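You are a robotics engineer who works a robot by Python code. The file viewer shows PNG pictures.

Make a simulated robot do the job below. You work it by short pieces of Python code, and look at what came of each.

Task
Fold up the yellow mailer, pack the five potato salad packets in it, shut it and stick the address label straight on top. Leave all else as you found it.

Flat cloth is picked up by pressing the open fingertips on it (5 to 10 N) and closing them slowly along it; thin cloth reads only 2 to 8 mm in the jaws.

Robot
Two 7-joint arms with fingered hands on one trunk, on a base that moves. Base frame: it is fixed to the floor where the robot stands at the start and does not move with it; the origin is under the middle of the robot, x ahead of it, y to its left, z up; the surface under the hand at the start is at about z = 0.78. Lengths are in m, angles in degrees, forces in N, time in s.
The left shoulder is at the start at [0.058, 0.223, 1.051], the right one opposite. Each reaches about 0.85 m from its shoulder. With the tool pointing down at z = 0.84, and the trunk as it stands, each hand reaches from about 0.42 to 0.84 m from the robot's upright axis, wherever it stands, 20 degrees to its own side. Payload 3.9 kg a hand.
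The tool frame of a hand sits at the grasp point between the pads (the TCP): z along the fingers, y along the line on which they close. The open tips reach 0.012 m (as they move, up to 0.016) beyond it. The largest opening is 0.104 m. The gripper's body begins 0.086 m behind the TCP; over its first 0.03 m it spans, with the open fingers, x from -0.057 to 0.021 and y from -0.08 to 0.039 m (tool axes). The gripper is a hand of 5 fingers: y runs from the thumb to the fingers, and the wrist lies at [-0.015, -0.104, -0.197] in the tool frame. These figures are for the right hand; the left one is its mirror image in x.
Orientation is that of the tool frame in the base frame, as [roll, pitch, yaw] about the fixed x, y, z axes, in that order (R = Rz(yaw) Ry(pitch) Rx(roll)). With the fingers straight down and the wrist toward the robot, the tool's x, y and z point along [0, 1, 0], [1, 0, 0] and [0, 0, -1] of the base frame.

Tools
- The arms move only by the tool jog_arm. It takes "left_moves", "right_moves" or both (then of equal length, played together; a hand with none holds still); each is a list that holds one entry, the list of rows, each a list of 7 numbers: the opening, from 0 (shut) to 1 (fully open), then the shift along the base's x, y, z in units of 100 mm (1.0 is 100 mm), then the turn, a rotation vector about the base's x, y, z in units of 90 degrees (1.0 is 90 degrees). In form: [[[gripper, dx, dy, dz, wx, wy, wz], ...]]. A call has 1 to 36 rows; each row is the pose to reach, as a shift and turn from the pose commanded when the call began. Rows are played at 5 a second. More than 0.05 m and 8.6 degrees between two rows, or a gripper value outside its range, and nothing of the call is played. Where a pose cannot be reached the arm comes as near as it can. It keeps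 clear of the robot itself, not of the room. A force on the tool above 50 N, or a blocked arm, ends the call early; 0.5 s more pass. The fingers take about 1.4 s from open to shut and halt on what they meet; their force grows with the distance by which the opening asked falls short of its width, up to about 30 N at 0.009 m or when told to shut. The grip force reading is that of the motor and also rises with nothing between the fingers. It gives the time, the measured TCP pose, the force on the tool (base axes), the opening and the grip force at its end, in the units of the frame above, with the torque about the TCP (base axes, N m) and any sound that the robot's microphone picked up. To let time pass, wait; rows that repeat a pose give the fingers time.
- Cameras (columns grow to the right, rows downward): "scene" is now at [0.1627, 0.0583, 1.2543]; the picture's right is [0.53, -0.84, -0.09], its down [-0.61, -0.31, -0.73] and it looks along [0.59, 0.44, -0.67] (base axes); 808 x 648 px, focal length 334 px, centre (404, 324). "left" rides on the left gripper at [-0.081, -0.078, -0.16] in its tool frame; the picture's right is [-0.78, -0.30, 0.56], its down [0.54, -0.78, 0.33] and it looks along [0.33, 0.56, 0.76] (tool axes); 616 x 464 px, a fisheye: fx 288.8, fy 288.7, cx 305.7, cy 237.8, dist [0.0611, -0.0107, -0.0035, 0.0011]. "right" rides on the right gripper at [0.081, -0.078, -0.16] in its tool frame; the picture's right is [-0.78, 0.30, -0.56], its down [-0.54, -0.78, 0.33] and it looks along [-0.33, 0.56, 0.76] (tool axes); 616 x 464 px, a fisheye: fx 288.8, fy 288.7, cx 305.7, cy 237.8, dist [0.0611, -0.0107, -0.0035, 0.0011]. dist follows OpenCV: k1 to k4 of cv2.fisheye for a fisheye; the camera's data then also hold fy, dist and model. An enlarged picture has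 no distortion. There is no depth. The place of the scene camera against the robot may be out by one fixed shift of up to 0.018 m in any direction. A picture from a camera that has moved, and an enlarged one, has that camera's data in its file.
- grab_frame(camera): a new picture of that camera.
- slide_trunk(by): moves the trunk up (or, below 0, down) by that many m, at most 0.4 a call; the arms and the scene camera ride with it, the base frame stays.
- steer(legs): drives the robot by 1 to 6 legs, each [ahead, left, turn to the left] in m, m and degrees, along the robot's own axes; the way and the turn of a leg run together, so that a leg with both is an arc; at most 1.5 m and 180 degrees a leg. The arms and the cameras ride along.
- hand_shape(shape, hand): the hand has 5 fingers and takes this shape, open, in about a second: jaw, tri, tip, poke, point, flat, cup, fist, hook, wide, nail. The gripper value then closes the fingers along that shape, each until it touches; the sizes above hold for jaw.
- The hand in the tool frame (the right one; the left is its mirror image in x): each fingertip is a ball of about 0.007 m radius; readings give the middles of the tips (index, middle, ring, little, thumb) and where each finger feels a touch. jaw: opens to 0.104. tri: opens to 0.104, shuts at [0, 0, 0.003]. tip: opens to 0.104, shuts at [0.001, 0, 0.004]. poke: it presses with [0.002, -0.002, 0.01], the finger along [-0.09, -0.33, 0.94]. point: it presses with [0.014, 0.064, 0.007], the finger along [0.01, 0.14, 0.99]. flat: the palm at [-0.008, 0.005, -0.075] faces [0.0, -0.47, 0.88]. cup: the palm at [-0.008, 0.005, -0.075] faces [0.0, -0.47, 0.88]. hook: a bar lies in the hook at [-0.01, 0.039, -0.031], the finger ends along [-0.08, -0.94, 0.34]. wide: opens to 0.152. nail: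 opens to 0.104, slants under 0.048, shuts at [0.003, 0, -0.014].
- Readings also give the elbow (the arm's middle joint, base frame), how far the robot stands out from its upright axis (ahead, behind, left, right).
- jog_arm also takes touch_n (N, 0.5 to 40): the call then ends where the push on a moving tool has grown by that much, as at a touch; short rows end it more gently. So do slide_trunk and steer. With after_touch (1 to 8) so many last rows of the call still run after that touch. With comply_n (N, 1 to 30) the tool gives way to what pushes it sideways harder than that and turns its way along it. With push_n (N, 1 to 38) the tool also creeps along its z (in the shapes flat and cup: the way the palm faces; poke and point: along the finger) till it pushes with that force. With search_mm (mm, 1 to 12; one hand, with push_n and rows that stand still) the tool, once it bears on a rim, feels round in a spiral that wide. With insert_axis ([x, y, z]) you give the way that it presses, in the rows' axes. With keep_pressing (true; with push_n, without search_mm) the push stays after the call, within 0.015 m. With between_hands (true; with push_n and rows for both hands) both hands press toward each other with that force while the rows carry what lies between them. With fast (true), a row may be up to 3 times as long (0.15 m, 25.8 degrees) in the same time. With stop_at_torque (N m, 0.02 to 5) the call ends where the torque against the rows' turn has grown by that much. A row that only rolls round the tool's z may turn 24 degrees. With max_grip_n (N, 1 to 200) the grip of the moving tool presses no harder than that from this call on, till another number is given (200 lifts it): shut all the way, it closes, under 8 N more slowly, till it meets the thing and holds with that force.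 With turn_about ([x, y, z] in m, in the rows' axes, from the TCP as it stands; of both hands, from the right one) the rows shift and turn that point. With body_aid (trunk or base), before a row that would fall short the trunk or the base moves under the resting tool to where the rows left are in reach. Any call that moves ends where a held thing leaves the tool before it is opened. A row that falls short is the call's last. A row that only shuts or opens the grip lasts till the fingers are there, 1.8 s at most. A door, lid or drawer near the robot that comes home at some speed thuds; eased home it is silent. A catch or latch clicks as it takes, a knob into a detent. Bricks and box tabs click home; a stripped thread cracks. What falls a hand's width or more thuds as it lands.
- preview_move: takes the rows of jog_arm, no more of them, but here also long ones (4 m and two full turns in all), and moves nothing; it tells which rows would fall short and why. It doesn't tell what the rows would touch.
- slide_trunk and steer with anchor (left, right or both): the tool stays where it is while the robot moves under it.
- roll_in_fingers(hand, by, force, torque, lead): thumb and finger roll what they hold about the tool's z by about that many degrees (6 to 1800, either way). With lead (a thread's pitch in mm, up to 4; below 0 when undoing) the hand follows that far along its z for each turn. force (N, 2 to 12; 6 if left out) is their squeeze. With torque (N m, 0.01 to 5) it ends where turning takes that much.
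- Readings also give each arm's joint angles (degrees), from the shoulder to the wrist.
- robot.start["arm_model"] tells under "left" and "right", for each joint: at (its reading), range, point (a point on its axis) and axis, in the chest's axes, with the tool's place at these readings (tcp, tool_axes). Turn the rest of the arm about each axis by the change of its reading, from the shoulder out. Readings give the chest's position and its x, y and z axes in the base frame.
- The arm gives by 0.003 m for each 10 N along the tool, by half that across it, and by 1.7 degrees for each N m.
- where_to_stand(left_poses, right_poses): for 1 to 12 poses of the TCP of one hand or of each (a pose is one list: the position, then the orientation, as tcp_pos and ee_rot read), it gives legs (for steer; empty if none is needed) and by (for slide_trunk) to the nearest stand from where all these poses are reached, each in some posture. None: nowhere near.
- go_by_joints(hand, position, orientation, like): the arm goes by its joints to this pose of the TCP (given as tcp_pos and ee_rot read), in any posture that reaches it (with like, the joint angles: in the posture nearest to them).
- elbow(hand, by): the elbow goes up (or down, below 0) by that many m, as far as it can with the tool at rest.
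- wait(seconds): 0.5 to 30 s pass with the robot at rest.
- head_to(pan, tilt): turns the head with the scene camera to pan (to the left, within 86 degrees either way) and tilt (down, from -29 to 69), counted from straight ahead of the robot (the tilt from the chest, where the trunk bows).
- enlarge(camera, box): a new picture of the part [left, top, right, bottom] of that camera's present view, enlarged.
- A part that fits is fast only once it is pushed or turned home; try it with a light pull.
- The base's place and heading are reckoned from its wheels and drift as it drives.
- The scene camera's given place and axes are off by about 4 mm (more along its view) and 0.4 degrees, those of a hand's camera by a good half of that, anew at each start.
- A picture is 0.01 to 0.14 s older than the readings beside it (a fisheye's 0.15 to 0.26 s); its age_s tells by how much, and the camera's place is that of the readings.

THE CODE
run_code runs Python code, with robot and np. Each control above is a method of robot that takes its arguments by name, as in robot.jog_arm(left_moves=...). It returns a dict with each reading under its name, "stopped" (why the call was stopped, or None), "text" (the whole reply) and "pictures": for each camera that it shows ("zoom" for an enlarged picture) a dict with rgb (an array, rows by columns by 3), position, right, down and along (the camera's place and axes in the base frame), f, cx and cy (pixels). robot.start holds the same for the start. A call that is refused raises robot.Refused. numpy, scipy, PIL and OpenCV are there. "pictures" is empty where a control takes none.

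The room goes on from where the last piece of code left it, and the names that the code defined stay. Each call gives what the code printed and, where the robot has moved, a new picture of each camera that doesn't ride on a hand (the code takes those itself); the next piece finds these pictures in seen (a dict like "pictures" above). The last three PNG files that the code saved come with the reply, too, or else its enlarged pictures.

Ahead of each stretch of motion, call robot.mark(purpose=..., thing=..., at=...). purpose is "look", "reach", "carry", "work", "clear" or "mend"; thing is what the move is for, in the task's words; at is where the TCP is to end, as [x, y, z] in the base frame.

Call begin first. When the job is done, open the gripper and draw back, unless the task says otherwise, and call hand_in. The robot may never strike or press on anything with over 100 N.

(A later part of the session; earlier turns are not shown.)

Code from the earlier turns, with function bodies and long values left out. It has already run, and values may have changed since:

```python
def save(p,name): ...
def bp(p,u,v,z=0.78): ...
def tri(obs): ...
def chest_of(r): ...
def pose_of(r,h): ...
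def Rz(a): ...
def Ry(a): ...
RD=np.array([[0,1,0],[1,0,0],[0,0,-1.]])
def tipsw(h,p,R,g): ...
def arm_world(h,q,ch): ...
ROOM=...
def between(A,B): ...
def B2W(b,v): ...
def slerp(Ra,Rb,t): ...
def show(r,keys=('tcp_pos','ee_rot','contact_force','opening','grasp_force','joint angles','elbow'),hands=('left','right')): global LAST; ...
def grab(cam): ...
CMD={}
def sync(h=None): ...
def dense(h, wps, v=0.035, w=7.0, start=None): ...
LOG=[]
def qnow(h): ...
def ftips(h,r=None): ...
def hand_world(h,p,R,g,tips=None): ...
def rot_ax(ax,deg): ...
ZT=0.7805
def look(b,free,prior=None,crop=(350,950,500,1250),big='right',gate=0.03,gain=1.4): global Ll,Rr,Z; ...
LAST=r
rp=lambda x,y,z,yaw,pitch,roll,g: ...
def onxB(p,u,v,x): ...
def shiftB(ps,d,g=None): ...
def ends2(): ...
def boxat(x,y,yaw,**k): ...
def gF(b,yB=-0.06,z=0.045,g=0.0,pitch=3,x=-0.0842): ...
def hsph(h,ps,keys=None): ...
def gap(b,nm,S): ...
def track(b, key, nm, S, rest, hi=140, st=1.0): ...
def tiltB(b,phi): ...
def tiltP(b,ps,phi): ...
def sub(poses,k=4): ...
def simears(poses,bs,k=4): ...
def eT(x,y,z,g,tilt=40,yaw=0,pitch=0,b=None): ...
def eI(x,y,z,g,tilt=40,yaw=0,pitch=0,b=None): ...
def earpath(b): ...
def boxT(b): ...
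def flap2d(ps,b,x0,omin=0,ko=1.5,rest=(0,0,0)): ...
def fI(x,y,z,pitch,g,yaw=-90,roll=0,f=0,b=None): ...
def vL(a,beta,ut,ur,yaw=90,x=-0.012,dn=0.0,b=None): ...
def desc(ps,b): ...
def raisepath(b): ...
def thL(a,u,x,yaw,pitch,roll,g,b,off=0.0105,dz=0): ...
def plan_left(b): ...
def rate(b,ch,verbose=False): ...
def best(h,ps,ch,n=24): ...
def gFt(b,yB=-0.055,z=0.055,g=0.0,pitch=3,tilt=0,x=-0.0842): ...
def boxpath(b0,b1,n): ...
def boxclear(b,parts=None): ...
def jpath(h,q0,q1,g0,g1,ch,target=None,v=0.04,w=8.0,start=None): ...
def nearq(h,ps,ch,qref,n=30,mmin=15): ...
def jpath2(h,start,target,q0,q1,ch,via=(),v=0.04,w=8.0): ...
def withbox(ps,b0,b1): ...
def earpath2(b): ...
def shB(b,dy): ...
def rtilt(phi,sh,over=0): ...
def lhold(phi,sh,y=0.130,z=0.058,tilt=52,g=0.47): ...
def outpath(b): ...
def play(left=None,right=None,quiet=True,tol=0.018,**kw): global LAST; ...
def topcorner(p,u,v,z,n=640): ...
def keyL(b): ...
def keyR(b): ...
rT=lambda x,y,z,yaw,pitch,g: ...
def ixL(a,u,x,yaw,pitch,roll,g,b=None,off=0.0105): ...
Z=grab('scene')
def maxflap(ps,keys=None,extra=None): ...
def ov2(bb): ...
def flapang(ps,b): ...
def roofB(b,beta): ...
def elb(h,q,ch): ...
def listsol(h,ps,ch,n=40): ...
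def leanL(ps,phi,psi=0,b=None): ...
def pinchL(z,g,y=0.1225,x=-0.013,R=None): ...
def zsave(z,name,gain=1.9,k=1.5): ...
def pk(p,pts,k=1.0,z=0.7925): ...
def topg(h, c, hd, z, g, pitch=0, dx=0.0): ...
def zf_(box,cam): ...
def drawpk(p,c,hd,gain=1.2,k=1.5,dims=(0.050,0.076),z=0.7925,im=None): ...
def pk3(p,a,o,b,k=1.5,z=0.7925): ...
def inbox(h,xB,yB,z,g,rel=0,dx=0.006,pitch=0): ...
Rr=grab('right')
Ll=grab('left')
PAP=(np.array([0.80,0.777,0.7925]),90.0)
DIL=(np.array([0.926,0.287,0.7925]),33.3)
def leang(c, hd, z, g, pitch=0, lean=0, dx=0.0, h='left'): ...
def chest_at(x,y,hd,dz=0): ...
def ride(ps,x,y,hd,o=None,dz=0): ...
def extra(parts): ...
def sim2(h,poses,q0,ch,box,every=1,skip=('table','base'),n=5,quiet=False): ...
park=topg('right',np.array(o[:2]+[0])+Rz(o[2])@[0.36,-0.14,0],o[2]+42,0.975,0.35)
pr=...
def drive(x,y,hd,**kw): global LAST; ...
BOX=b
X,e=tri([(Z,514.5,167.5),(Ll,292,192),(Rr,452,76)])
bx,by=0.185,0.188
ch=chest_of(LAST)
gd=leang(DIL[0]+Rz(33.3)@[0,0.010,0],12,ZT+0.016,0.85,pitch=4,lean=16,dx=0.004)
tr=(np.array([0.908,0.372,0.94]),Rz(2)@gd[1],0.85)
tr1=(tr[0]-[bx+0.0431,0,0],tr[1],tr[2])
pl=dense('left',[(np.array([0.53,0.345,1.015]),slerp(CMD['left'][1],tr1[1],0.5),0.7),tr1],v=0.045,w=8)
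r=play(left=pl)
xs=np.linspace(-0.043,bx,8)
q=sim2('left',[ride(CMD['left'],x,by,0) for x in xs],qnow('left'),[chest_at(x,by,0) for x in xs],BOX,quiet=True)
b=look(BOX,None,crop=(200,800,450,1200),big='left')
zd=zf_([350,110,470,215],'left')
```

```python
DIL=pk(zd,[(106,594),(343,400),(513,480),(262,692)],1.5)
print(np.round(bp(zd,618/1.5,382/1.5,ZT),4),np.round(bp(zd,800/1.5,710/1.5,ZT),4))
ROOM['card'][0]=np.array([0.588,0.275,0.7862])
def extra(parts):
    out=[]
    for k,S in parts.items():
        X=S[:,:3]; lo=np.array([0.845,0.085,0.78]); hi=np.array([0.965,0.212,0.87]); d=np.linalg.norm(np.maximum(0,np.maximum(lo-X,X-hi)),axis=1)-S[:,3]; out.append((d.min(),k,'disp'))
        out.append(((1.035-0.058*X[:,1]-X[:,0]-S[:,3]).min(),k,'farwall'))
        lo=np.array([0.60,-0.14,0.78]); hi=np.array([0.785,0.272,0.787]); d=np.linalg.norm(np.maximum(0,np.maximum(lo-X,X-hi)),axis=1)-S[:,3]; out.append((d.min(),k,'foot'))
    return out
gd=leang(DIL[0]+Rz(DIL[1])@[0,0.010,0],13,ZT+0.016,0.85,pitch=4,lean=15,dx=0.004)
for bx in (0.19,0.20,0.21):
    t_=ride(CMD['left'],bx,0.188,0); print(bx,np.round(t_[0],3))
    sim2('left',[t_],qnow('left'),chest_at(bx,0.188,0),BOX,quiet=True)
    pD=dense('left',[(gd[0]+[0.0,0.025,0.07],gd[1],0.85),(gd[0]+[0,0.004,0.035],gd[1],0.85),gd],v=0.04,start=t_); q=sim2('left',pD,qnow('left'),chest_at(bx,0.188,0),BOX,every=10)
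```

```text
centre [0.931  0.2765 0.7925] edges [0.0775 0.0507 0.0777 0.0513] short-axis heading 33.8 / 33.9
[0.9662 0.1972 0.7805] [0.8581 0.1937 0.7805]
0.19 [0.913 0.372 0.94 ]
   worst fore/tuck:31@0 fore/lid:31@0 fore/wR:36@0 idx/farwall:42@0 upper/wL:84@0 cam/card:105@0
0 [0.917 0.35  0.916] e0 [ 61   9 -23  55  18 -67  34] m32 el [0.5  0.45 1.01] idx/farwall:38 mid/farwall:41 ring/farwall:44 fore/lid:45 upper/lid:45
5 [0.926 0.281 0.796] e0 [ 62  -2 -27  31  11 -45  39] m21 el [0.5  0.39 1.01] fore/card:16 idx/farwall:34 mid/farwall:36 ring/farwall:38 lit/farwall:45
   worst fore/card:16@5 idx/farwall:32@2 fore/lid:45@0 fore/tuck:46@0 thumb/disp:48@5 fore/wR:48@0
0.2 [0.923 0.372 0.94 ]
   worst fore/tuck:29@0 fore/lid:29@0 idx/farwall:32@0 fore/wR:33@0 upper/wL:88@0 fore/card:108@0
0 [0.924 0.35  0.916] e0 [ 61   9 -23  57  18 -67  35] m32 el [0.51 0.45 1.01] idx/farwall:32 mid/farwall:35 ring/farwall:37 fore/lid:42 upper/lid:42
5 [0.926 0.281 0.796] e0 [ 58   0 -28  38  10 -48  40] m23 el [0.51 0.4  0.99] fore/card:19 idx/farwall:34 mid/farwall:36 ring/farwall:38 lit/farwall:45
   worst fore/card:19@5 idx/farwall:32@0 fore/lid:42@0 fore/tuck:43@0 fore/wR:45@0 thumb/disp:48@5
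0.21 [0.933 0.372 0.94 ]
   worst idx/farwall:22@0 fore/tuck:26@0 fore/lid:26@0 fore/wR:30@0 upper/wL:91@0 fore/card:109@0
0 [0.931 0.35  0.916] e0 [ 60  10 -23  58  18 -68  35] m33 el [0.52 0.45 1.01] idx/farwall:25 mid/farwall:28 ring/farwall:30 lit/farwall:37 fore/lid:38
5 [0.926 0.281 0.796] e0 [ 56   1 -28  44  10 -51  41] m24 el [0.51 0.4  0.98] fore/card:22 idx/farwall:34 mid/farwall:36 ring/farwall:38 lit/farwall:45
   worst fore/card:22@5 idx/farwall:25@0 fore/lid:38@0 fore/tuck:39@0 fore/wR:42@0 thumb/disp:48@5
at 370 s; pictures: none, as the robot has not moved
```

```python
robot.mark(purpose='reach',thing='dill packet',at=gd[0].round(3).tolist())
r=drive(0.205,0.188,0); show(r)
b=look(BOX,None,crop=(300,900,300,1050),big='left')
save(drawpk(Ll,DIL[0],DIL[1],dims=(0.051,0.0775)),'b.png')
```

```text
base [0.1994, 0.1859, -0.6] stopped None []
t 373.1 stopped: None
  left tcp_pos [0.9268, 0.3674, 0.9402] ee_rot [175.8, 16.2, 103.4] contact [0.0, -0.1, 0.1] opening 0.0883 grasp_f 0.0 joint a [62.5, 11.6, -21.7, 57.8, 20.1, -69.4, 32.7] elbow [0.5129, 0.4651, 1.0178]
  right tcp_pos [0.555, 0.0404, 0.9786] ee_rot [-179.8, 0.1, 131.2] contact [0.8, 0.0, 0.0] opening 0.0365 grasp_f 0.0 joint a [100.4, 63.1, -95.7, 138.1, 70.5, -58.1, 39.8] elbow [0.3792, -0.3217, 1.1828]
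left [[0.023, -0.502, 0.159], [0.037, -0.495, 0.153], [0.052, -0.487, 0.151], [0.068, -0.476, 0.164], [-0.022, -0.409, 0.151]]
right [[-0.38, -0.184, 0.191], [-0.389, -0.197, 0.192], [-0.398, -0.212, 0.195], [-0.405, -0.225, 0.207], [-0.426, -0.159, 0.193]]
at 373 s; pictures: scene, a.png, b.png
```

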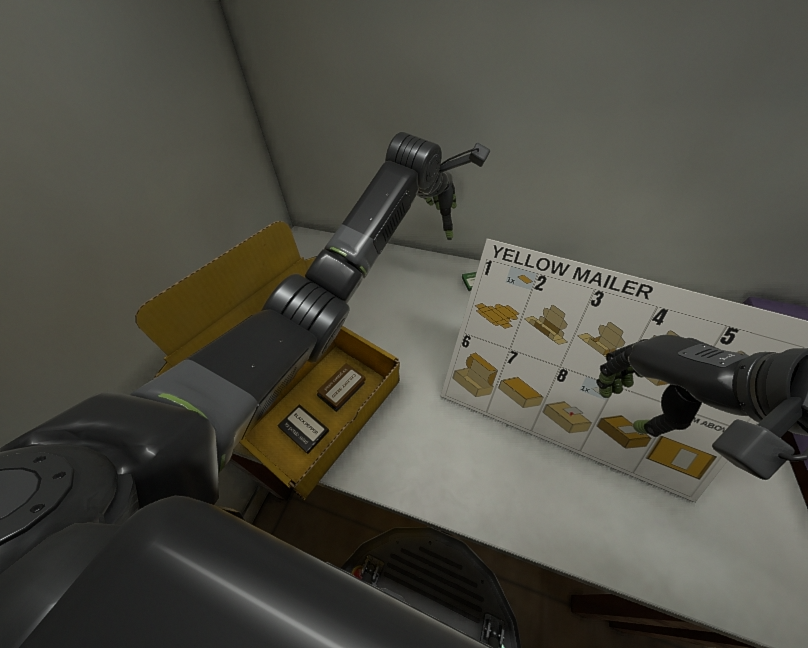

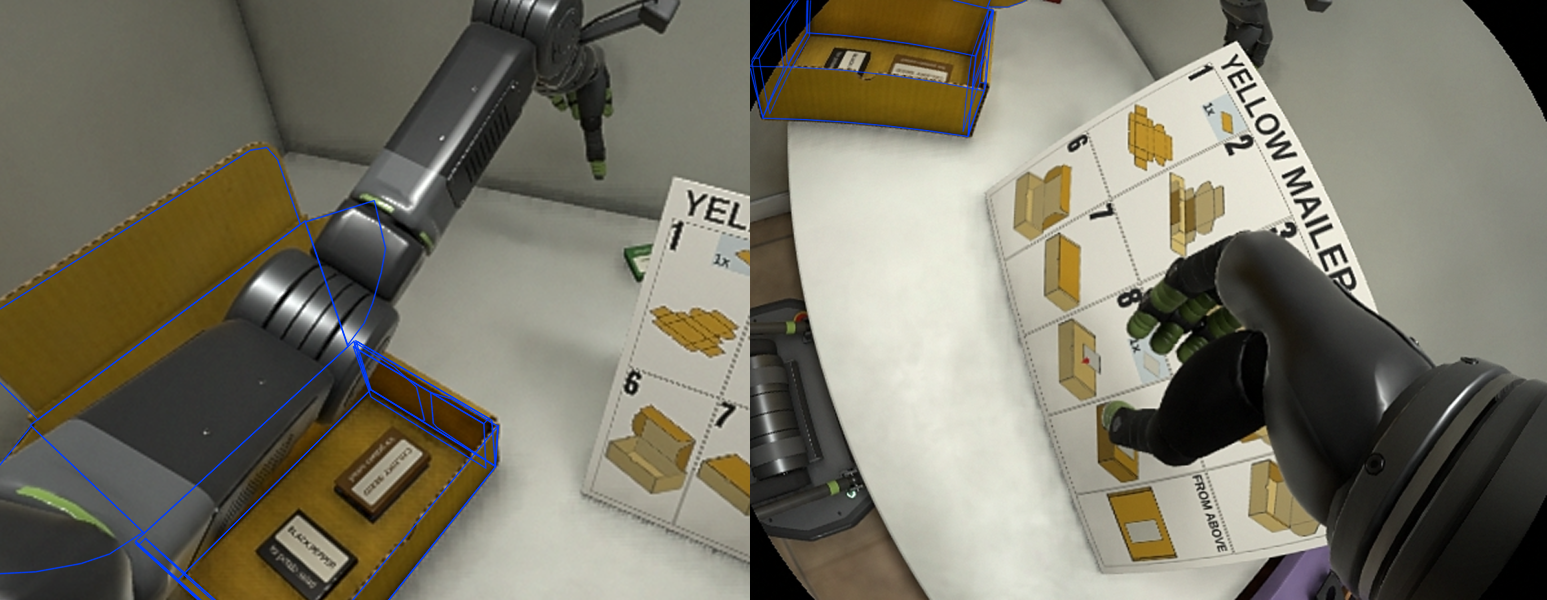

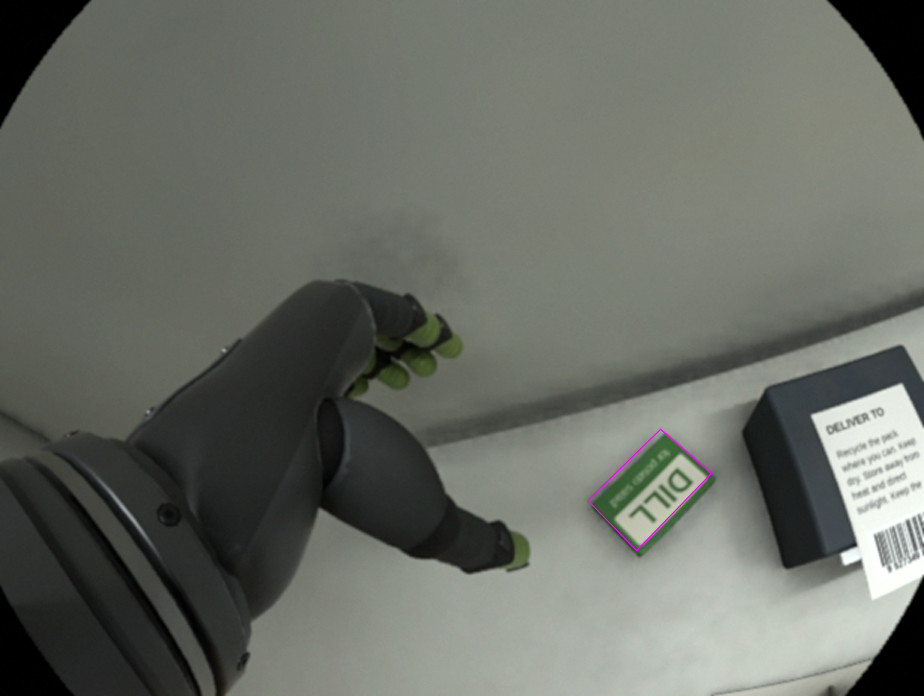

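```python
LB1=Ll; LB1z=zf_([470,210,616,420],'left'); ch=chest_of(LAST)
pD=dense('left',[(gd[0]+[0.0,0.028,0.075],gd[1],0.85),(gd[0]+[0,0.006,0.038],gd[1],0.85)],v=0.035)
robot.mark(purpose='reach',thing='dill packet',at=gd[0].round(3).tolist())
r=play(left=pD); show(r)
sim2('left',[CMD['left'],(gd[0]+[0,0.002,0.018],gd[1],0.85),gd],qnow('left'),chest_of(LAST),BOX)
b=look(BOX,None,crop=(300,900,500,1250),big='left'); LB2=Ll
save(drawpk(Ll,DIL[0],DIL[1],dims=(0.051,0.0775)),'b.png')
```

```text
t 374.7 stopped: None
  left tcp_pos [0.9266, 0.2862, 0.834] ee_rot [176.2, 15.1, 103.2] contact [-0.1, -0.5, 0.1] opening 0.0883 grasp_f 0.1 joint a [58.2, 2.1, -26.2, 46.0, 11.2, -55.9, 39.4] elbow [0.5069, 0.4091, 0.9938]
  right tcp_pos [0.5554, 0.0401, 0.9786] ee_rot [-179.9, 0.1, 131.2] contact [-0.4, 0.4, 0.7] opening 0.0365 grasp_f 0.2 joint a [100.4, 63.0, -95.7, 138.0, 70.5, -58.1, 39.8] elbow [0.3806, -0.3233, 1.1848]
  > left joints allow a turn about the tool's z of: [50.0, -30.0]
0 [0.926 0.287 0.834] e0 [ 58   2 -26  46  11 -55  39] m25 el [0.51 0.41 0.99] fore/card:24 idx/farwall:33 mid/farwall:36 ring/farwall:38 wrist/card:40
1 [0.926 0.283 0.814] e0 [ 58   1 -27  42  11 -52  40] m24 el [0.51 0.4  0.99] fore/card:21 idx/farwall:33 mid/farwall:36 ring/farwall:38 lit/farwall:45
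2 [0.926 0.281 0.796] e0 [ 58   0 -27  38  10 -49  40] m23 el [0.51 0.4  0.99] fore/card:19 idx/farwall:34 mid/farwall:36 ring/farwall:38 lit/farwall:45
   worst fore/card:19@2 idx/farwall:33@0 thumb/disp:48@2 fore/oR:65@2 fore/sR:65@2 fore/iR:65@2
left [[-0.056, -0.522, 0.052], [-0.042, -0.514, 0.047], [-0.027, -0.507, 0.045], [-0.011, -0.496, 0.059], [-0.1, -0.428, 0.045]]
right [[-0.38, -0.184, 0.191], [-0.389, -0.198, 0.192], [-0.398, -0.212, 0.195], [-0.405, -0.226, 0.207], [-0.426, -0.159, 0.193]]
at 375 s; pictures: scene, a.png, b.png
```

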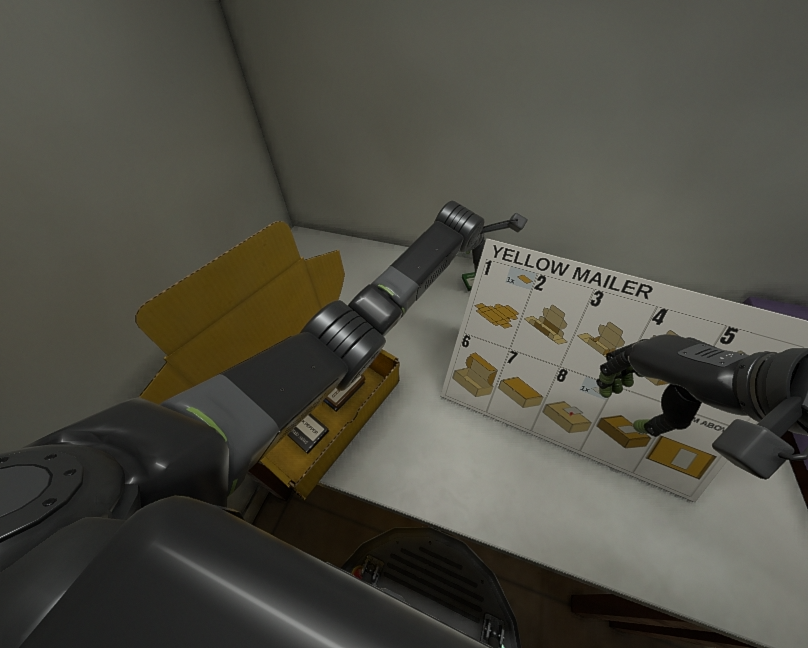

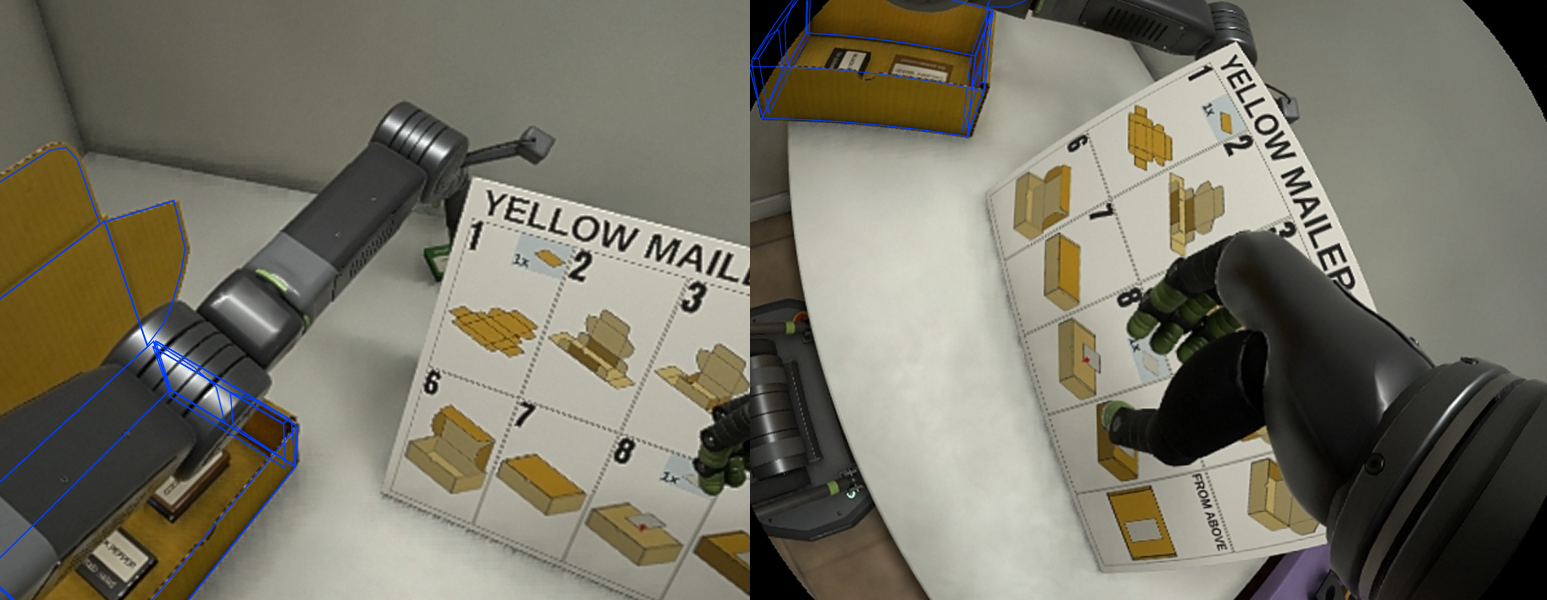

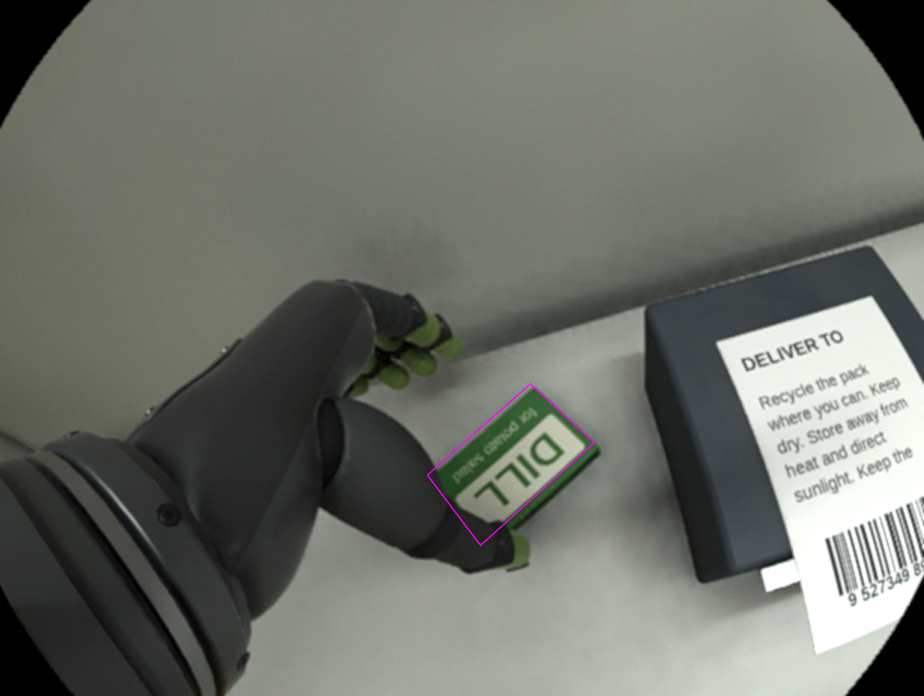

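```python
gd=leang(DIL[0]+Rz(DIL[1])@[0,0.010,0],13,ZT+0.0145,0.85,pitch=3,lean=14,dx=0.004)
print(np.round(tipsw('left',gd[0],gd[1],0.85)[:,2],4),np.round(tipsw('left',gd[0],gd[1],0.48)[:,2],4))
r=play(left=dense('left',[(gd[0]+[0,0.002,0.016],gd[1],0.82,1),(gd[0],gd[1],0.80,2)])); print(r['left_contact_force'],np.round(ftips('left'),4))
LB3=grab('left'); LB3z=zf_([400,150,616,440],'left')
r=play(left=[(gd[0],gd[1],0.36)]); show(r)
Ll=grab('left'); save(drawpk(Ll,DIL[0],DIL[1],dims=(0.051,0.0775)),'b.png'); zsave(LB3z,'a.png',1.0,1.5)
```

```text
[0.7961 0.7911 0.7909 0.8046 0.7903] [0.7947 0.7901 0.79   0.8013 0.7909]
[-0.7, 1.2, -1.0] [[0.9758 0.2848 0.7961]
 [0.9727 0.3015 0.7918]
 [0.9696 0.3188 0.7906]
 [0.9647 0.3363 0.802 ]
 [0.8797 0.2676 0.7906]]
t 377.9 stopped: None
  left tcp_pos [0.928, 0.2801, 0.7967] ee_rot [176.6, 14.3, 103.1] contact [1.0, 0.7, 3.4] opening 0.0462 grasp_f 11.9 joint a [59.0, -0.2, -26.7, 36.8, 9.8, -49.1, 39.5] elbow [0.5053, 0.393, 0.9985]
  right tcp_pos [0.5551, 0.04, 0.9786] ee_rot [-179.9, 0.1, 131.2] contact [-0.3, 0.4, -0.1] opening 0.0365 grasp_f 0.1 joint a [100.4, 63.0, -95.8, 137.9, 70.5, -58.1, 39.7] elbow [0.3806, -0.3233, 1.1848]
  > left_mean force: [-0.19, 0.06, 0.69]
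  > left_touch: [[-0.0075, 0.0299, 0.0108], [0.0102, 0.0258, 0.0046], [0.0263, 0.0217, 0.0011], -, [0.0012, -0.025, 0.0025]]
  > right_mean force: [-0.09, -0.1, 0.13]
  > left joints allow a turn about the tool's z of: [40.0, -20.0]
at 378 s; pictures: scene, b.png, a.png
```

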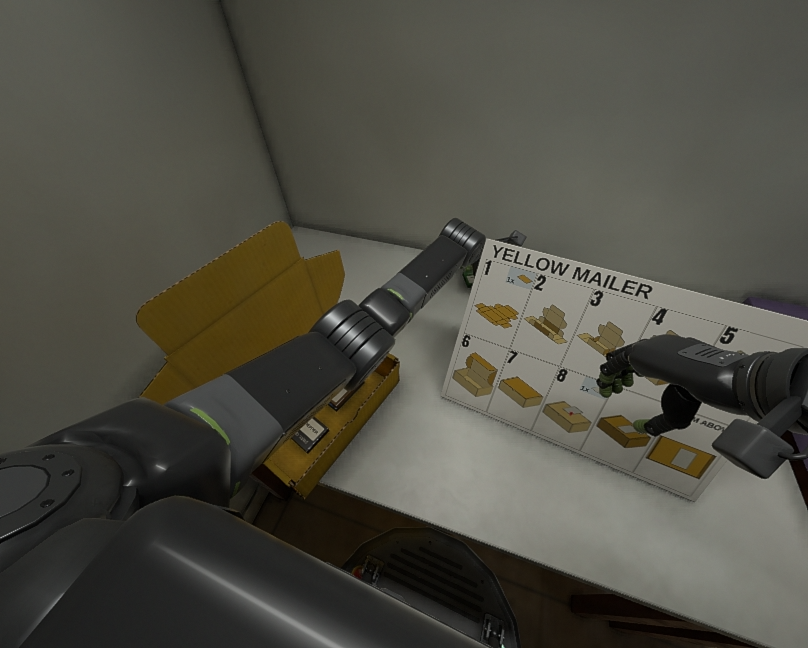

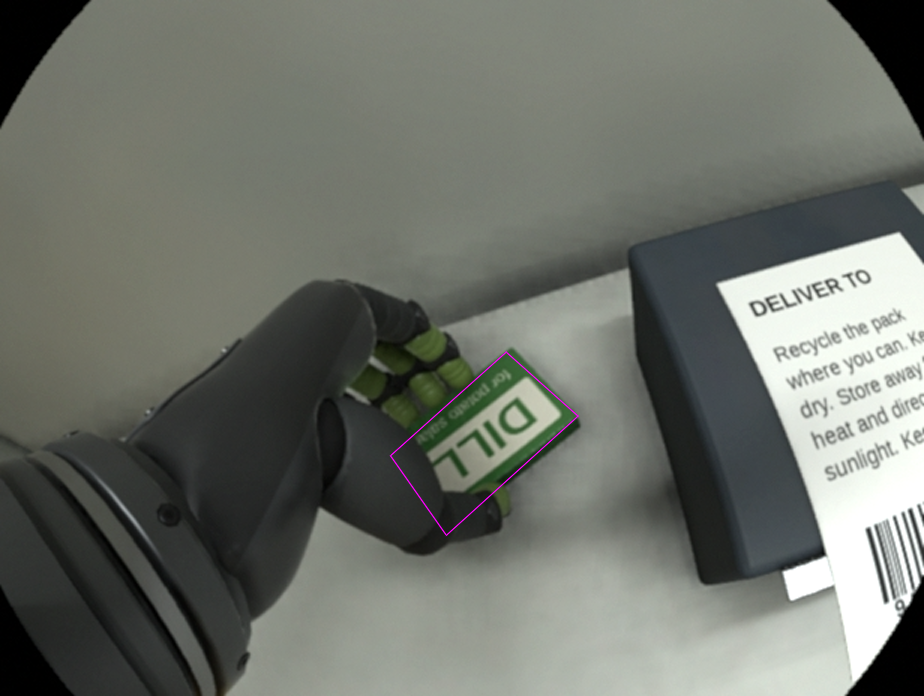

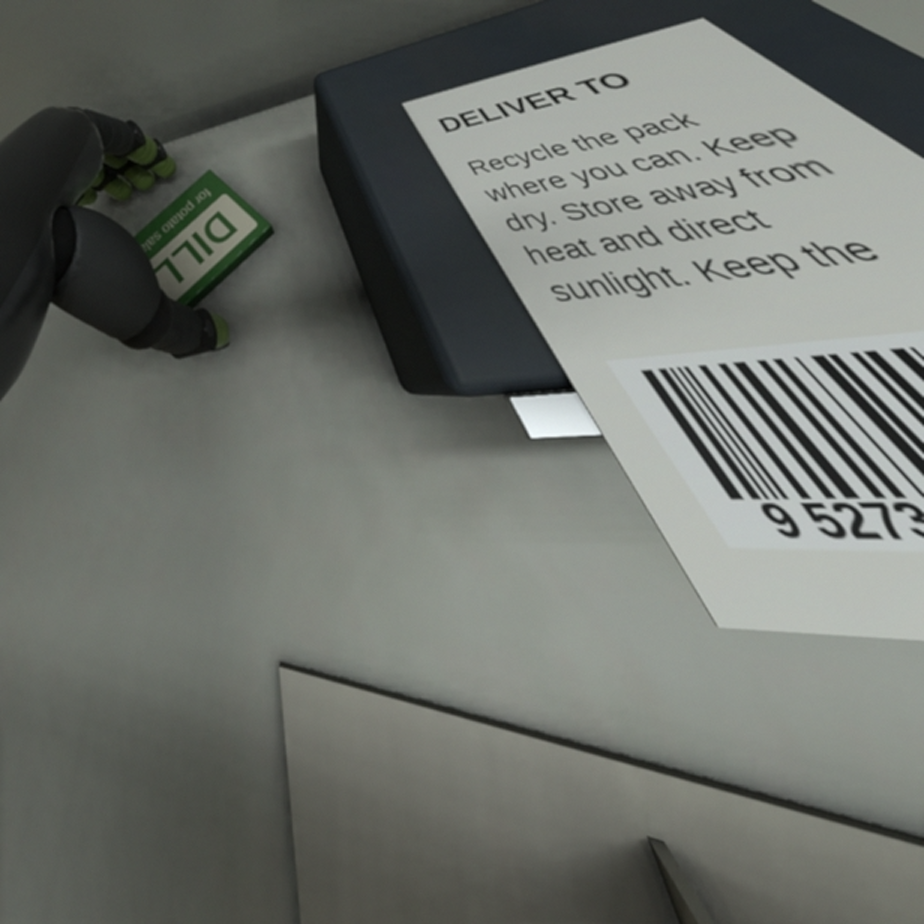

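```python
LB4=Ll; pT,RT_=pose_of(LAST,'left'); GH=0.36; ch=chest_of(LAST)
offD=Rz(-13)@(DIL[0]-gd[0]); print('packet centre from TCP (hand heading frame)',np.round(offD,4))
trD=(np.array([0.915,0.365,0.935]),Rz(2)@gd[1],GH)
pU=dense('left',[(gd[0]+[0,0.003,0.02],gd[1],GH,1),(gd[0]+[0,0.012,0.05],gd[1],GH,1),(gd[0]+[-0.002,0.04,0.09],gd[1],GH),trD],v=0.047)
q=sim2('left',pU,qnow('left'),ch,BOX,quiet=True)
bx,by=-0.02,0.186; xs=np.linspace(0.2,bx,6); q=sim2('left',[ride(trD,x,by,0) for x in xs],q,[chest_at(x,by,0) for x in xs],BOX,quiet=True)
def placeD(z,xB=0.003,yB=-0.050,g=GH,b=None):
    b=b or BOX; dh=b['yaw']-DIL[1]; c=B2W(b,(xB,yB,0)); o=Rz(13+dh)@offD
    return (np.array([c[0]-o[0],c[1]-o[1],z]),Rz(dh)@gd[1],g)
zP=0.7967+0.0022+2*0.012+0.0005
s0=ride(trD,bx,by,0); c1=chest_at(bx,by,0)
pP=dense('left',[placeD(0.915,xB=-0.012,yB=-0.058),placeD(0.87),placeD(zP+0.014),placeD(zP)+(2,)],v=0.045,w=8,start=s0); print(len(pP))
q=sim2('left',pP,q,c1,BOX,every=2)
sim2('left',[placeD(zP,g=0.66)],q,c1,BOX)
print(between({**hand_world('left',*placeD(zP)),**arm_world('left',q,c1)},{**hand_world('right',*ride(CMD['right'],bx,by,0)),**arm_world('right',qnow('right'),c1)}))
```

```text
packet centre from TCP (hand heading frame) [ 0.0036 -0.0053 -0.0025]
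   worst fore/card:20@0 fore/lid:37@5 fore/tuck:37@5 fore/wR:42@5 idx/farwall:46@1 thumb/disp:56@0
   worst fore/lid:34@0 fore/tuck:34@0 fore/wR:38@0 idx/farwall:54@0 cam/card:55@2 fore/wL:67@3
10
0 [0.661 0.388 0.931] e0 [ 55  14 -22  73  12 -80  44] m35 el [0.27 0.47 0.98] lit/wR:56 palm/wR:60 ring/wR:68 thumb/oR:68 thumb/sR:68
2 [0.597 0.418 0.923] e0 [ 45  17 -20  91   2 -94  59] m21 el [0.23 0.49 0.95] ring/sR:45 ring/iR:45 mid/oR:45 mid/sR:45 ring/oR:45
4 [0.532 0.449 0.915] e0 [  38   18  -19  104   -6 -106   70] m9 el [0.2  0.5  0.92] lit/lid:41 ring/lid:42 mid/lid:49 idx/lid:55 palm/lid:59
6 [0.528 0.465 0.87 ] e0 [ 32  20 -18 103  -6 -99  71] m16 el [0.17 0.51 0.9 ] lit/lid:25 ring/lid:26 mid/lid:33 lit/B:34 ring/B:34
8 [0.528 0.465 0.83 ] e0 [ 28  20 -19 100  -8 -93  74] m22 el [0.15 0.51 0.89] lit/lid:25 lit/B:25 ring/B:26 ring/lid:26 mid/B:33
9 [0.528 0.465 0.823] e0 [ 28  20 -19  99  -8 -92  74] m23 el [0.15 0.51 0.89] lit/B:25 lit/lid:25 ring/B:26 ring/lid:27 mid/B:32
   worst lit/B:25@9 lit/lid:25@8 thumb/F:38@9 ring/sR:45@2 ring/iR:45@2 mid/oR:45@2
0 [0.528 0.465 0.823] e0 [ 28  20 -19  99  -8 -92  74] m23 el [0.15 0.51 0.89] lit/B:17 lit/lid:21 ring/B:21 ring/lid:22 mid/B:28
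   worst lit/B:17@0 lit/lid:21@0 thumb/F:37@0 idx/iR:47@0 fore/oL:49@0 fore/sL:49@0
(np.float64(0.27282995208883326), 'wrist', 'idx')
at 378 s; pictures: none, as the robot has not moved
```

```python
robot.mark(purpose='carry',thing='dill packet',at=placeD(zP)[0].round(3).tolist())
r=play(left=pU); print(r['stopped'],r['left_opening'],r['left_elbow'],r['left_touch'])
if not r['stopped']:
    r=drive(-0.02,0.186,0); show(r)
    b=look(BOX,['x','y','yaw'],crop=(200,800,450,1200),big='left')
```

```text
None 0.0389 [0.5109, 0.462, 1.0128] [None, [0.0073, 0.0294, 0.012], None, None, [0.0024, -0.0228, 0.0039]]
base [-0.0166, 0.1834, -0.2] stopped None []
t 381.9 stopped: None
  left tcp_pos [0.6973, 0.3742, 0.9362] ee_rot [177.1, 14.0, 105.7] contact [0.5, 0.1, 0.0] opening 0.0389 grasp_f 4.5 joint a [61.5, 11.6, -22.7, 60.6, 17.8, -73.0, 34.9] elbow [0.2916, 0.4672, 1.0135]
  right tcp_pos [0.3398, 0.0439, 0.977] ee_rot [-179.8, 0.1, 131.7] contact [0.2, -0.9, 0.5] opening 0.0365 grasp_f 0.0 joint a [100.3, 63.0, -95.8, 137.9, 70.4, -58.1, 39.7] elbow [0.1704, -0.3216, 1.1845]
  > left_touch: [-, [0.0076, 0.0273, 0.0119], -, -, [0.0014, -0.0225, 0.0043]]
sfit {'x': '0.4895±1.0', 'y': '0.4734±0.6', 'yaw': '75.5±0.4'} n [156, 70, 117] med 1.9 in2mm 52%
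left [[-0.038, -0.249, 0.154], [-0.02, -0.247, 0.147], [-0.01, -0.231, 0.148], [0.005, -0.222, 0.155], [-0.059, -0.202, 0.149]]
right [[-0.429, 0.028, 0.19], [-0.438, 0.014, 0.19], [-0.447, -0.0, 0.193], [-0.454, -0.014, 0.206], [-0.475, 0.052, 0.191]]
at 382 s; pictures: scene, a.png, b.png
```

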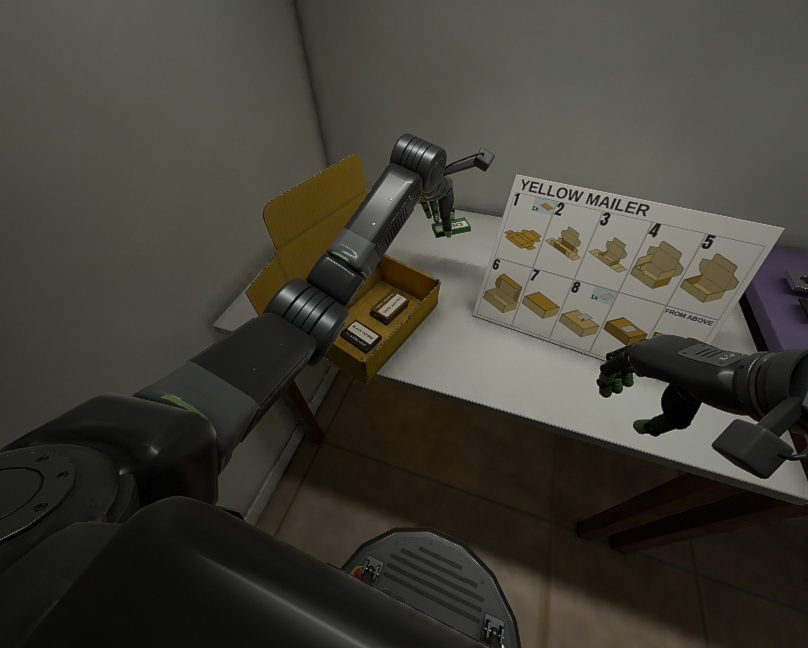

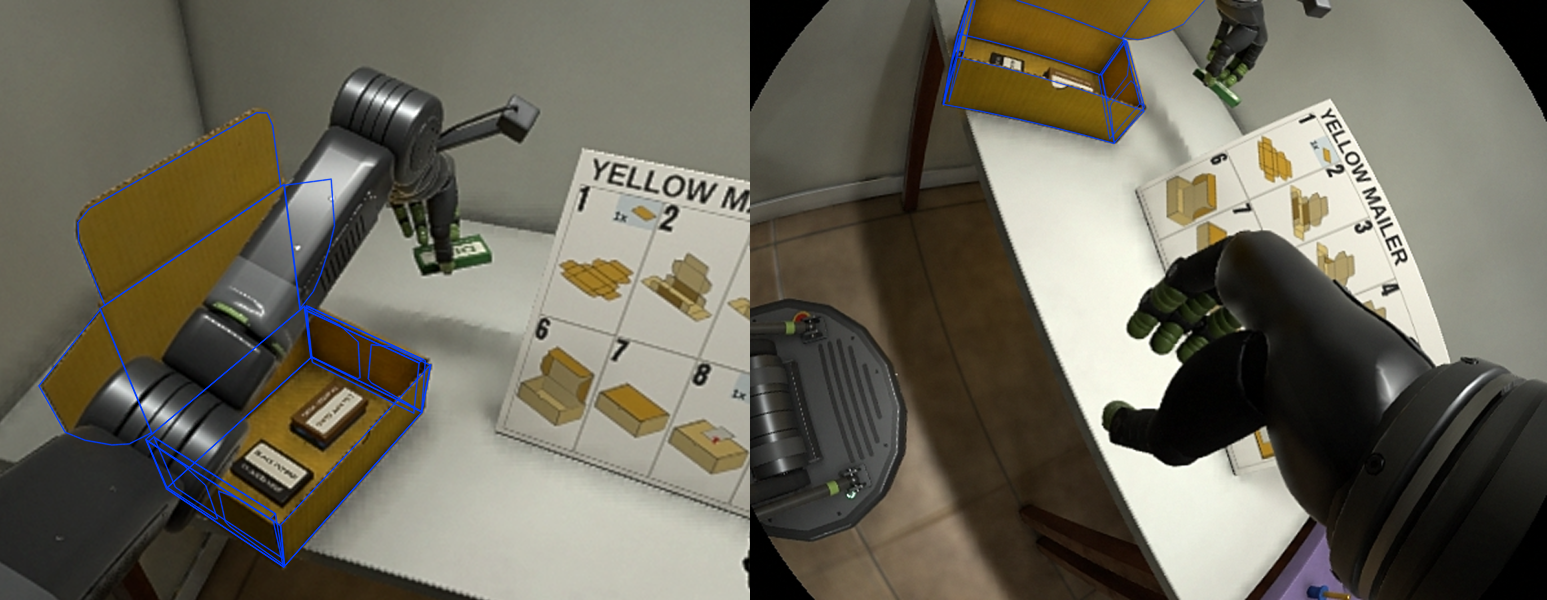

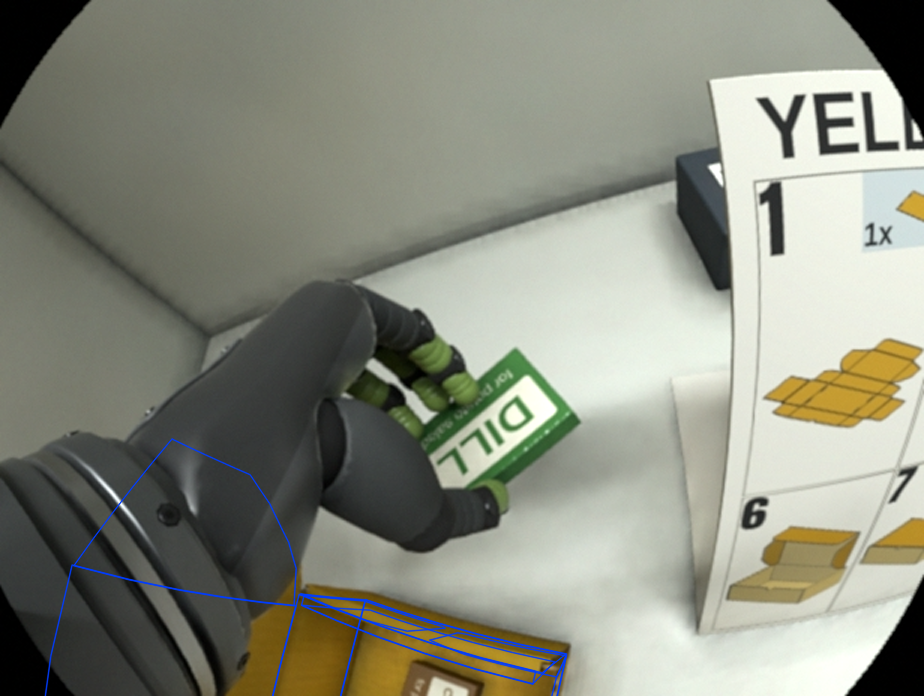

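```python
BOX=b; ch=chest_of(LAST)
def placeD2(z,t=1.0,**k):
    p,R,g=placeD(z,**k); ax=Rz(BOX['yaw'])@[0,1,0]; return (p,rot_ax(ax,-8*t)@R,g)
t0=tipsw('left',*placeD(0.9)); t1=tipsw('left',*placeD2(0.9)); print('mid-thumb height',np.round(t0[1][2]-t0[4][2],4),np.round(t1[1][2]-t1[4][2],4))
zP2=zP+0.004
pP=dense('left',[placeD2(0.93,0.8,xB=-0.016,yB=-0.065),placeD2(0.885,xB=0.0),placeD2(zP2+0.016,xB=0.003),placeD2(zP2,xB=0.003)+(2,)],v=0.036,w=6); print(len(pP))
q=sim2('left',pP,qnow('left'),ch,BOX,quiet=True)
robot.mark(purpose='carry',thing='dill packet',at=pP[-1][0].round(3).tolist())
r=play(left=pP); show(r)
b=look(BOX,None,crop=(350,950,450,1200),big='left')
```

```text
mid-thumb height -0.0013 0.0061
13
   worst lit/B:29@12 lit/lid:29@11 thumb/F:32@12 fore/oL:45@12 fore/sL:45@12 fore/FL:47@12
t 384.9 stopped: None
  left tcp_pos [0.5315, 0.466, 0.8292] ee_rot [169.0, 10.9, 142.7] contact [0.5, -0.4, 2.7] opening 0.0388 grasp_f 4.5 joint a [28.1, 20.8, -25.4, 99.9, -15.0, -93.2, 76.2] elbow [0.1606, 0.5143, 0.8947]
  right tcp_pos [0.3383, 0.0439, 0.9775] ee_rot [-179.9, 0.1, 131.7] contact [0.5, -0.1, -1.1] opening 0.0365 grasp_f 0.1 joint a [100.3, 63.0, -95.8, 137.8, 70.4, -58.0, 39.7] elbow [0.1704, -0.3216, 1.1845]
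  > left_touch: [-, [0.0065, 0.0278, 0.0128], [0.0305, 0.0192, 0.0063], -, [0.0014, -0.0231, 0.0044]]
  > left joints allow a turn about the tool's z of: [260.0, -150.0]
left [[0.022, -0.056, 0.049], [0.035, -0.044, 0.045], [0.033, -0.025, 0.045], [0.038, -0.009, 0.053], [-0.023, -0.033, 0.039]]
right [[-0.429, 0.03, 0.19], [-0.439, 0.016, 0.19], [-0.447, 0.001, 0.194], [-0.454, -0.012, 0.206], [-0.476, 0.054, 0.191]]
at 385 s; pictures: scene, a.png, b.png
```

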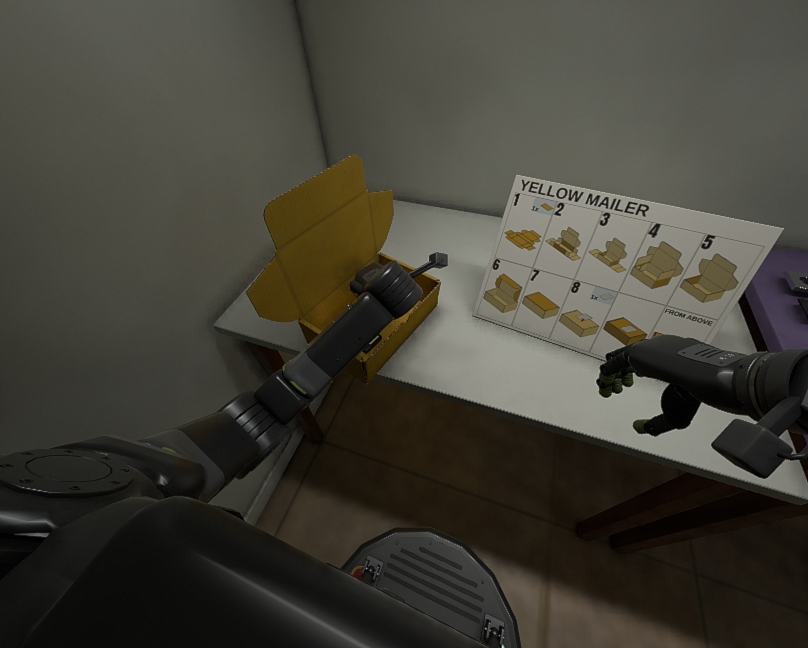

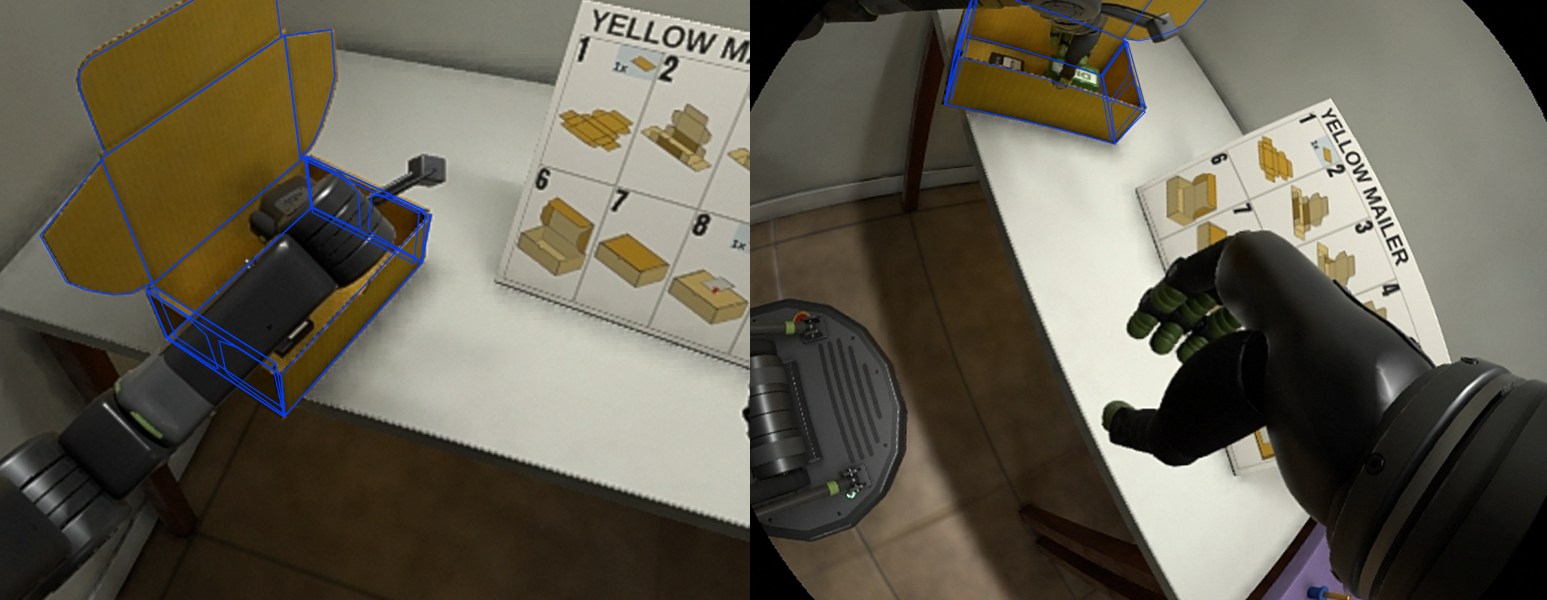

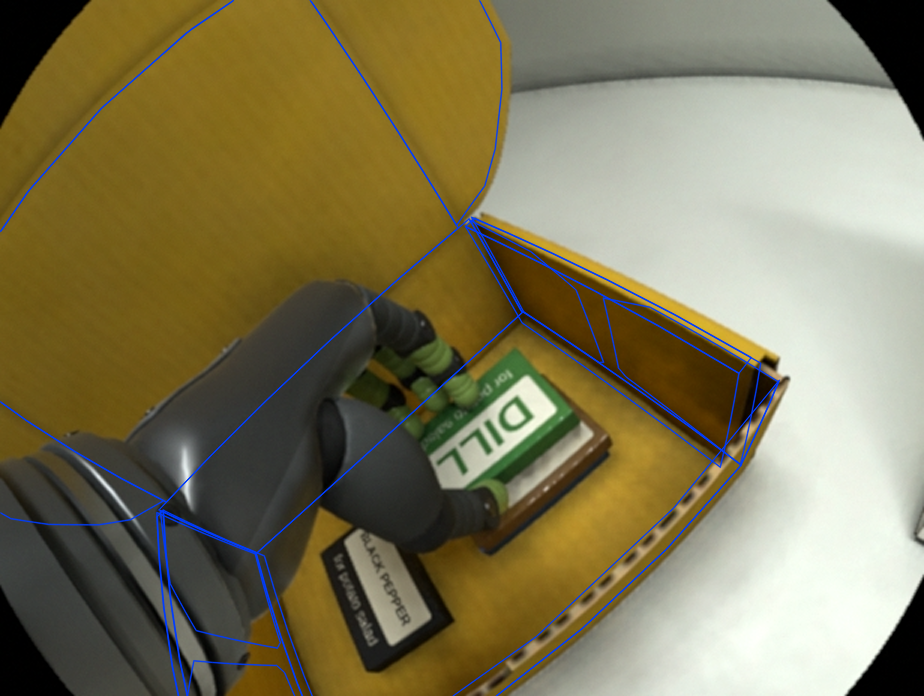

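```python
p0,R0,_=CMD['left']; ch=chest_of(LAST); o=LAST['robot x, y, heading']
Rh=Rz(8)@Ry(-42)@RD; hi=(np.array([0.50,0.47,1.165]),Rh,0.9)
wl=[(p0+[0,0,0.04],R0,0.62,1),(p0+[-0.002,-0.006,0.085],slerp(R0,Rh,0.1),0.62,1),(np.array([0.52,0.44,1.0]),slerp(R0,Rh,0.5),0.7),(np.array([0.505,0.45,1.10]),slerp(R0,Rh,0.85),0.8),hi]
pl=dense('left',wl,v=0.047,w=8.3); print(len(pl))
q=sim2('left',pl,qnow('left'),ch,BOX,every=3)
bx,by=0.15,0.40
ys=np.linspace(o[1],by,6); q=sim2('left',[ride(hi,o[0],y,0) for y in ys],q,[chest_at(o[0],y,0) for y in ys],BOX,quiet=True)
xs=np.linspace(o[0],bx,6); q=sim2('left',[ride(hi,x,by,0) for x in xs],q,[chest_at(x,by,0) for x in xs],BOX,quiet=True)
gpap=topg('left',PAP[0],0,ZT+0.012,0.95,dx=0.006)
s0=ride(hi,bx,by,0); print(np.round(s0[0],3))
pD=dense('left',[(gpap[0]+[-0.02,-0.015,0.14],slerp(Rh,gpap[1],0.8),0.98),(gpap[0]+[0,0,0.05],gpap[1],0.98),gpap],v=0.047,w=8,start=s0); q=sim2('left',pD,q,chest_at(bx,by,0),BOX,every=2)
sim2('right',[ride(CMD['right'],bx,by,0)],qnow('right'),chest_at(bx,by,0),BOX)
```

```text
10
0 [0.532 0.464 0.867] e0 [ 32  21 -24 102 -13 -98  73] m17 el [0.17 0.51 0.9 ] lit/lid:22 ring/lid:25 ring/B:28 lit/B:29 mid/lid:32
3 [0.523 0.446 0.971] e0 [ 36  26 -27 118 -11 -99  62] m16 el [0.18 0.54 0.93] lit/lid:42 lit/tuck:44 ring/lid:47 ring/tuck:52 mid/lid:57
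6 [0.51  0.447 1.067] e0 [ 41  35 -24 129   0 -94  50] m15 el [0.19 0.59 0.96] lit/tuck:47 ring/tuck:54 mid/tuck:67 fore/wL:67 upper/wL:78
9 [0.5   0.47  1.165] e0 [ 49  43 -15 131  18 -89  38] m13 el [0.19 0.63 1.01] fore/wL:70 upper/wL:74 thumb/tuck:99 ring/tuck:106 mid/tuck:110
   worst lit/lid:22@0 ring/B:28@0 thumb/F:40@0 lit/tuck:44@3 idx/iR:48@0 idx/sR:48@0
   worst fore/wall:-63@5 thumb/tuck:26@2 fore/wL:71@0 thumb/lid:100@2 fore/oL:186@0 fore/sL:186@0
   worst fore/wall:-63@0 thumb/tuck:102@0 upper/wL:107@5 thumb/lid:144@0 thumb/wR:180@5 upper/B:222@5
[0.665 0.688 1.165]
0 [0.685 0.7   1.126] e0 [ 45  44 -15 125  21 -85  36] m19 el [0.35 0.85 1.  ] fore/wall:-54 upper/wall:-54 cam/tuck:97 upper/wL:108 fore/tuck:112
2 [0.723 0.722 1.049] e0 [ 43  43 -17 112  28 -78  30] m32 el [0.34 0.84 0.99] fore/wall:-54 upper/wall:-54 cam/tuck:82 wrist/wall:94 lit/wall:101
4 [0.761 0.745 0.971] e0 [ 46  41 -21  94  34 -73  21] m42 el [0.36 0.83 0.99] fore/wall:-40 upper/wall:-40 wrist/wall:69 lit/wall:80 palm/wall:81
6 [0.79  0.764 0.888] e0 [ 50  36 -25  73  38 -68  10] m47 el [0.38 0.81 1.  ] fore/wall:-15 upper/wall:-15 wrist/wall:48 lit/wall:64 palm/wall:64
8 [0.8   0.771 0.818] e0 [ 51  32 -27  58  39 -61   3] m54 el [0.39 0.79 0.99] fore/wall:7 upper/wall:7 wrist/wall:40 palm/wall:57 lit/wall:57
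9 [0.8   0.771 0.792] e0 [ 50  31 -27  55  39 -57   2] m53 el [0.39 0.78 0.98] fore/wall:12 upper/wall:12 wrist/wall:40 palm/wall:57 lit/wall:57
   worst fore/wall:-56@1 upper/wL:69@9 cam/tuck:82@2 upper/lid:102@9 ring/farwall:122@7 cam/wR:135@4
0 [0.507 0.262 0.977] e0 [100  62 -96 137  71 -58  39] m7 el [ 0.34 -0.1   1.18] lit/card:114 ring/card:116 mid/card:125 idx/F:131 idx/card:136
   worst lit/card:114@0 idx/F:131@0 idx/FR:139@0 idx/oR:143@0 idx/iR:143@0 idx/sR:143@0
at 385 s; pictures: none, as the robot has not moved
```

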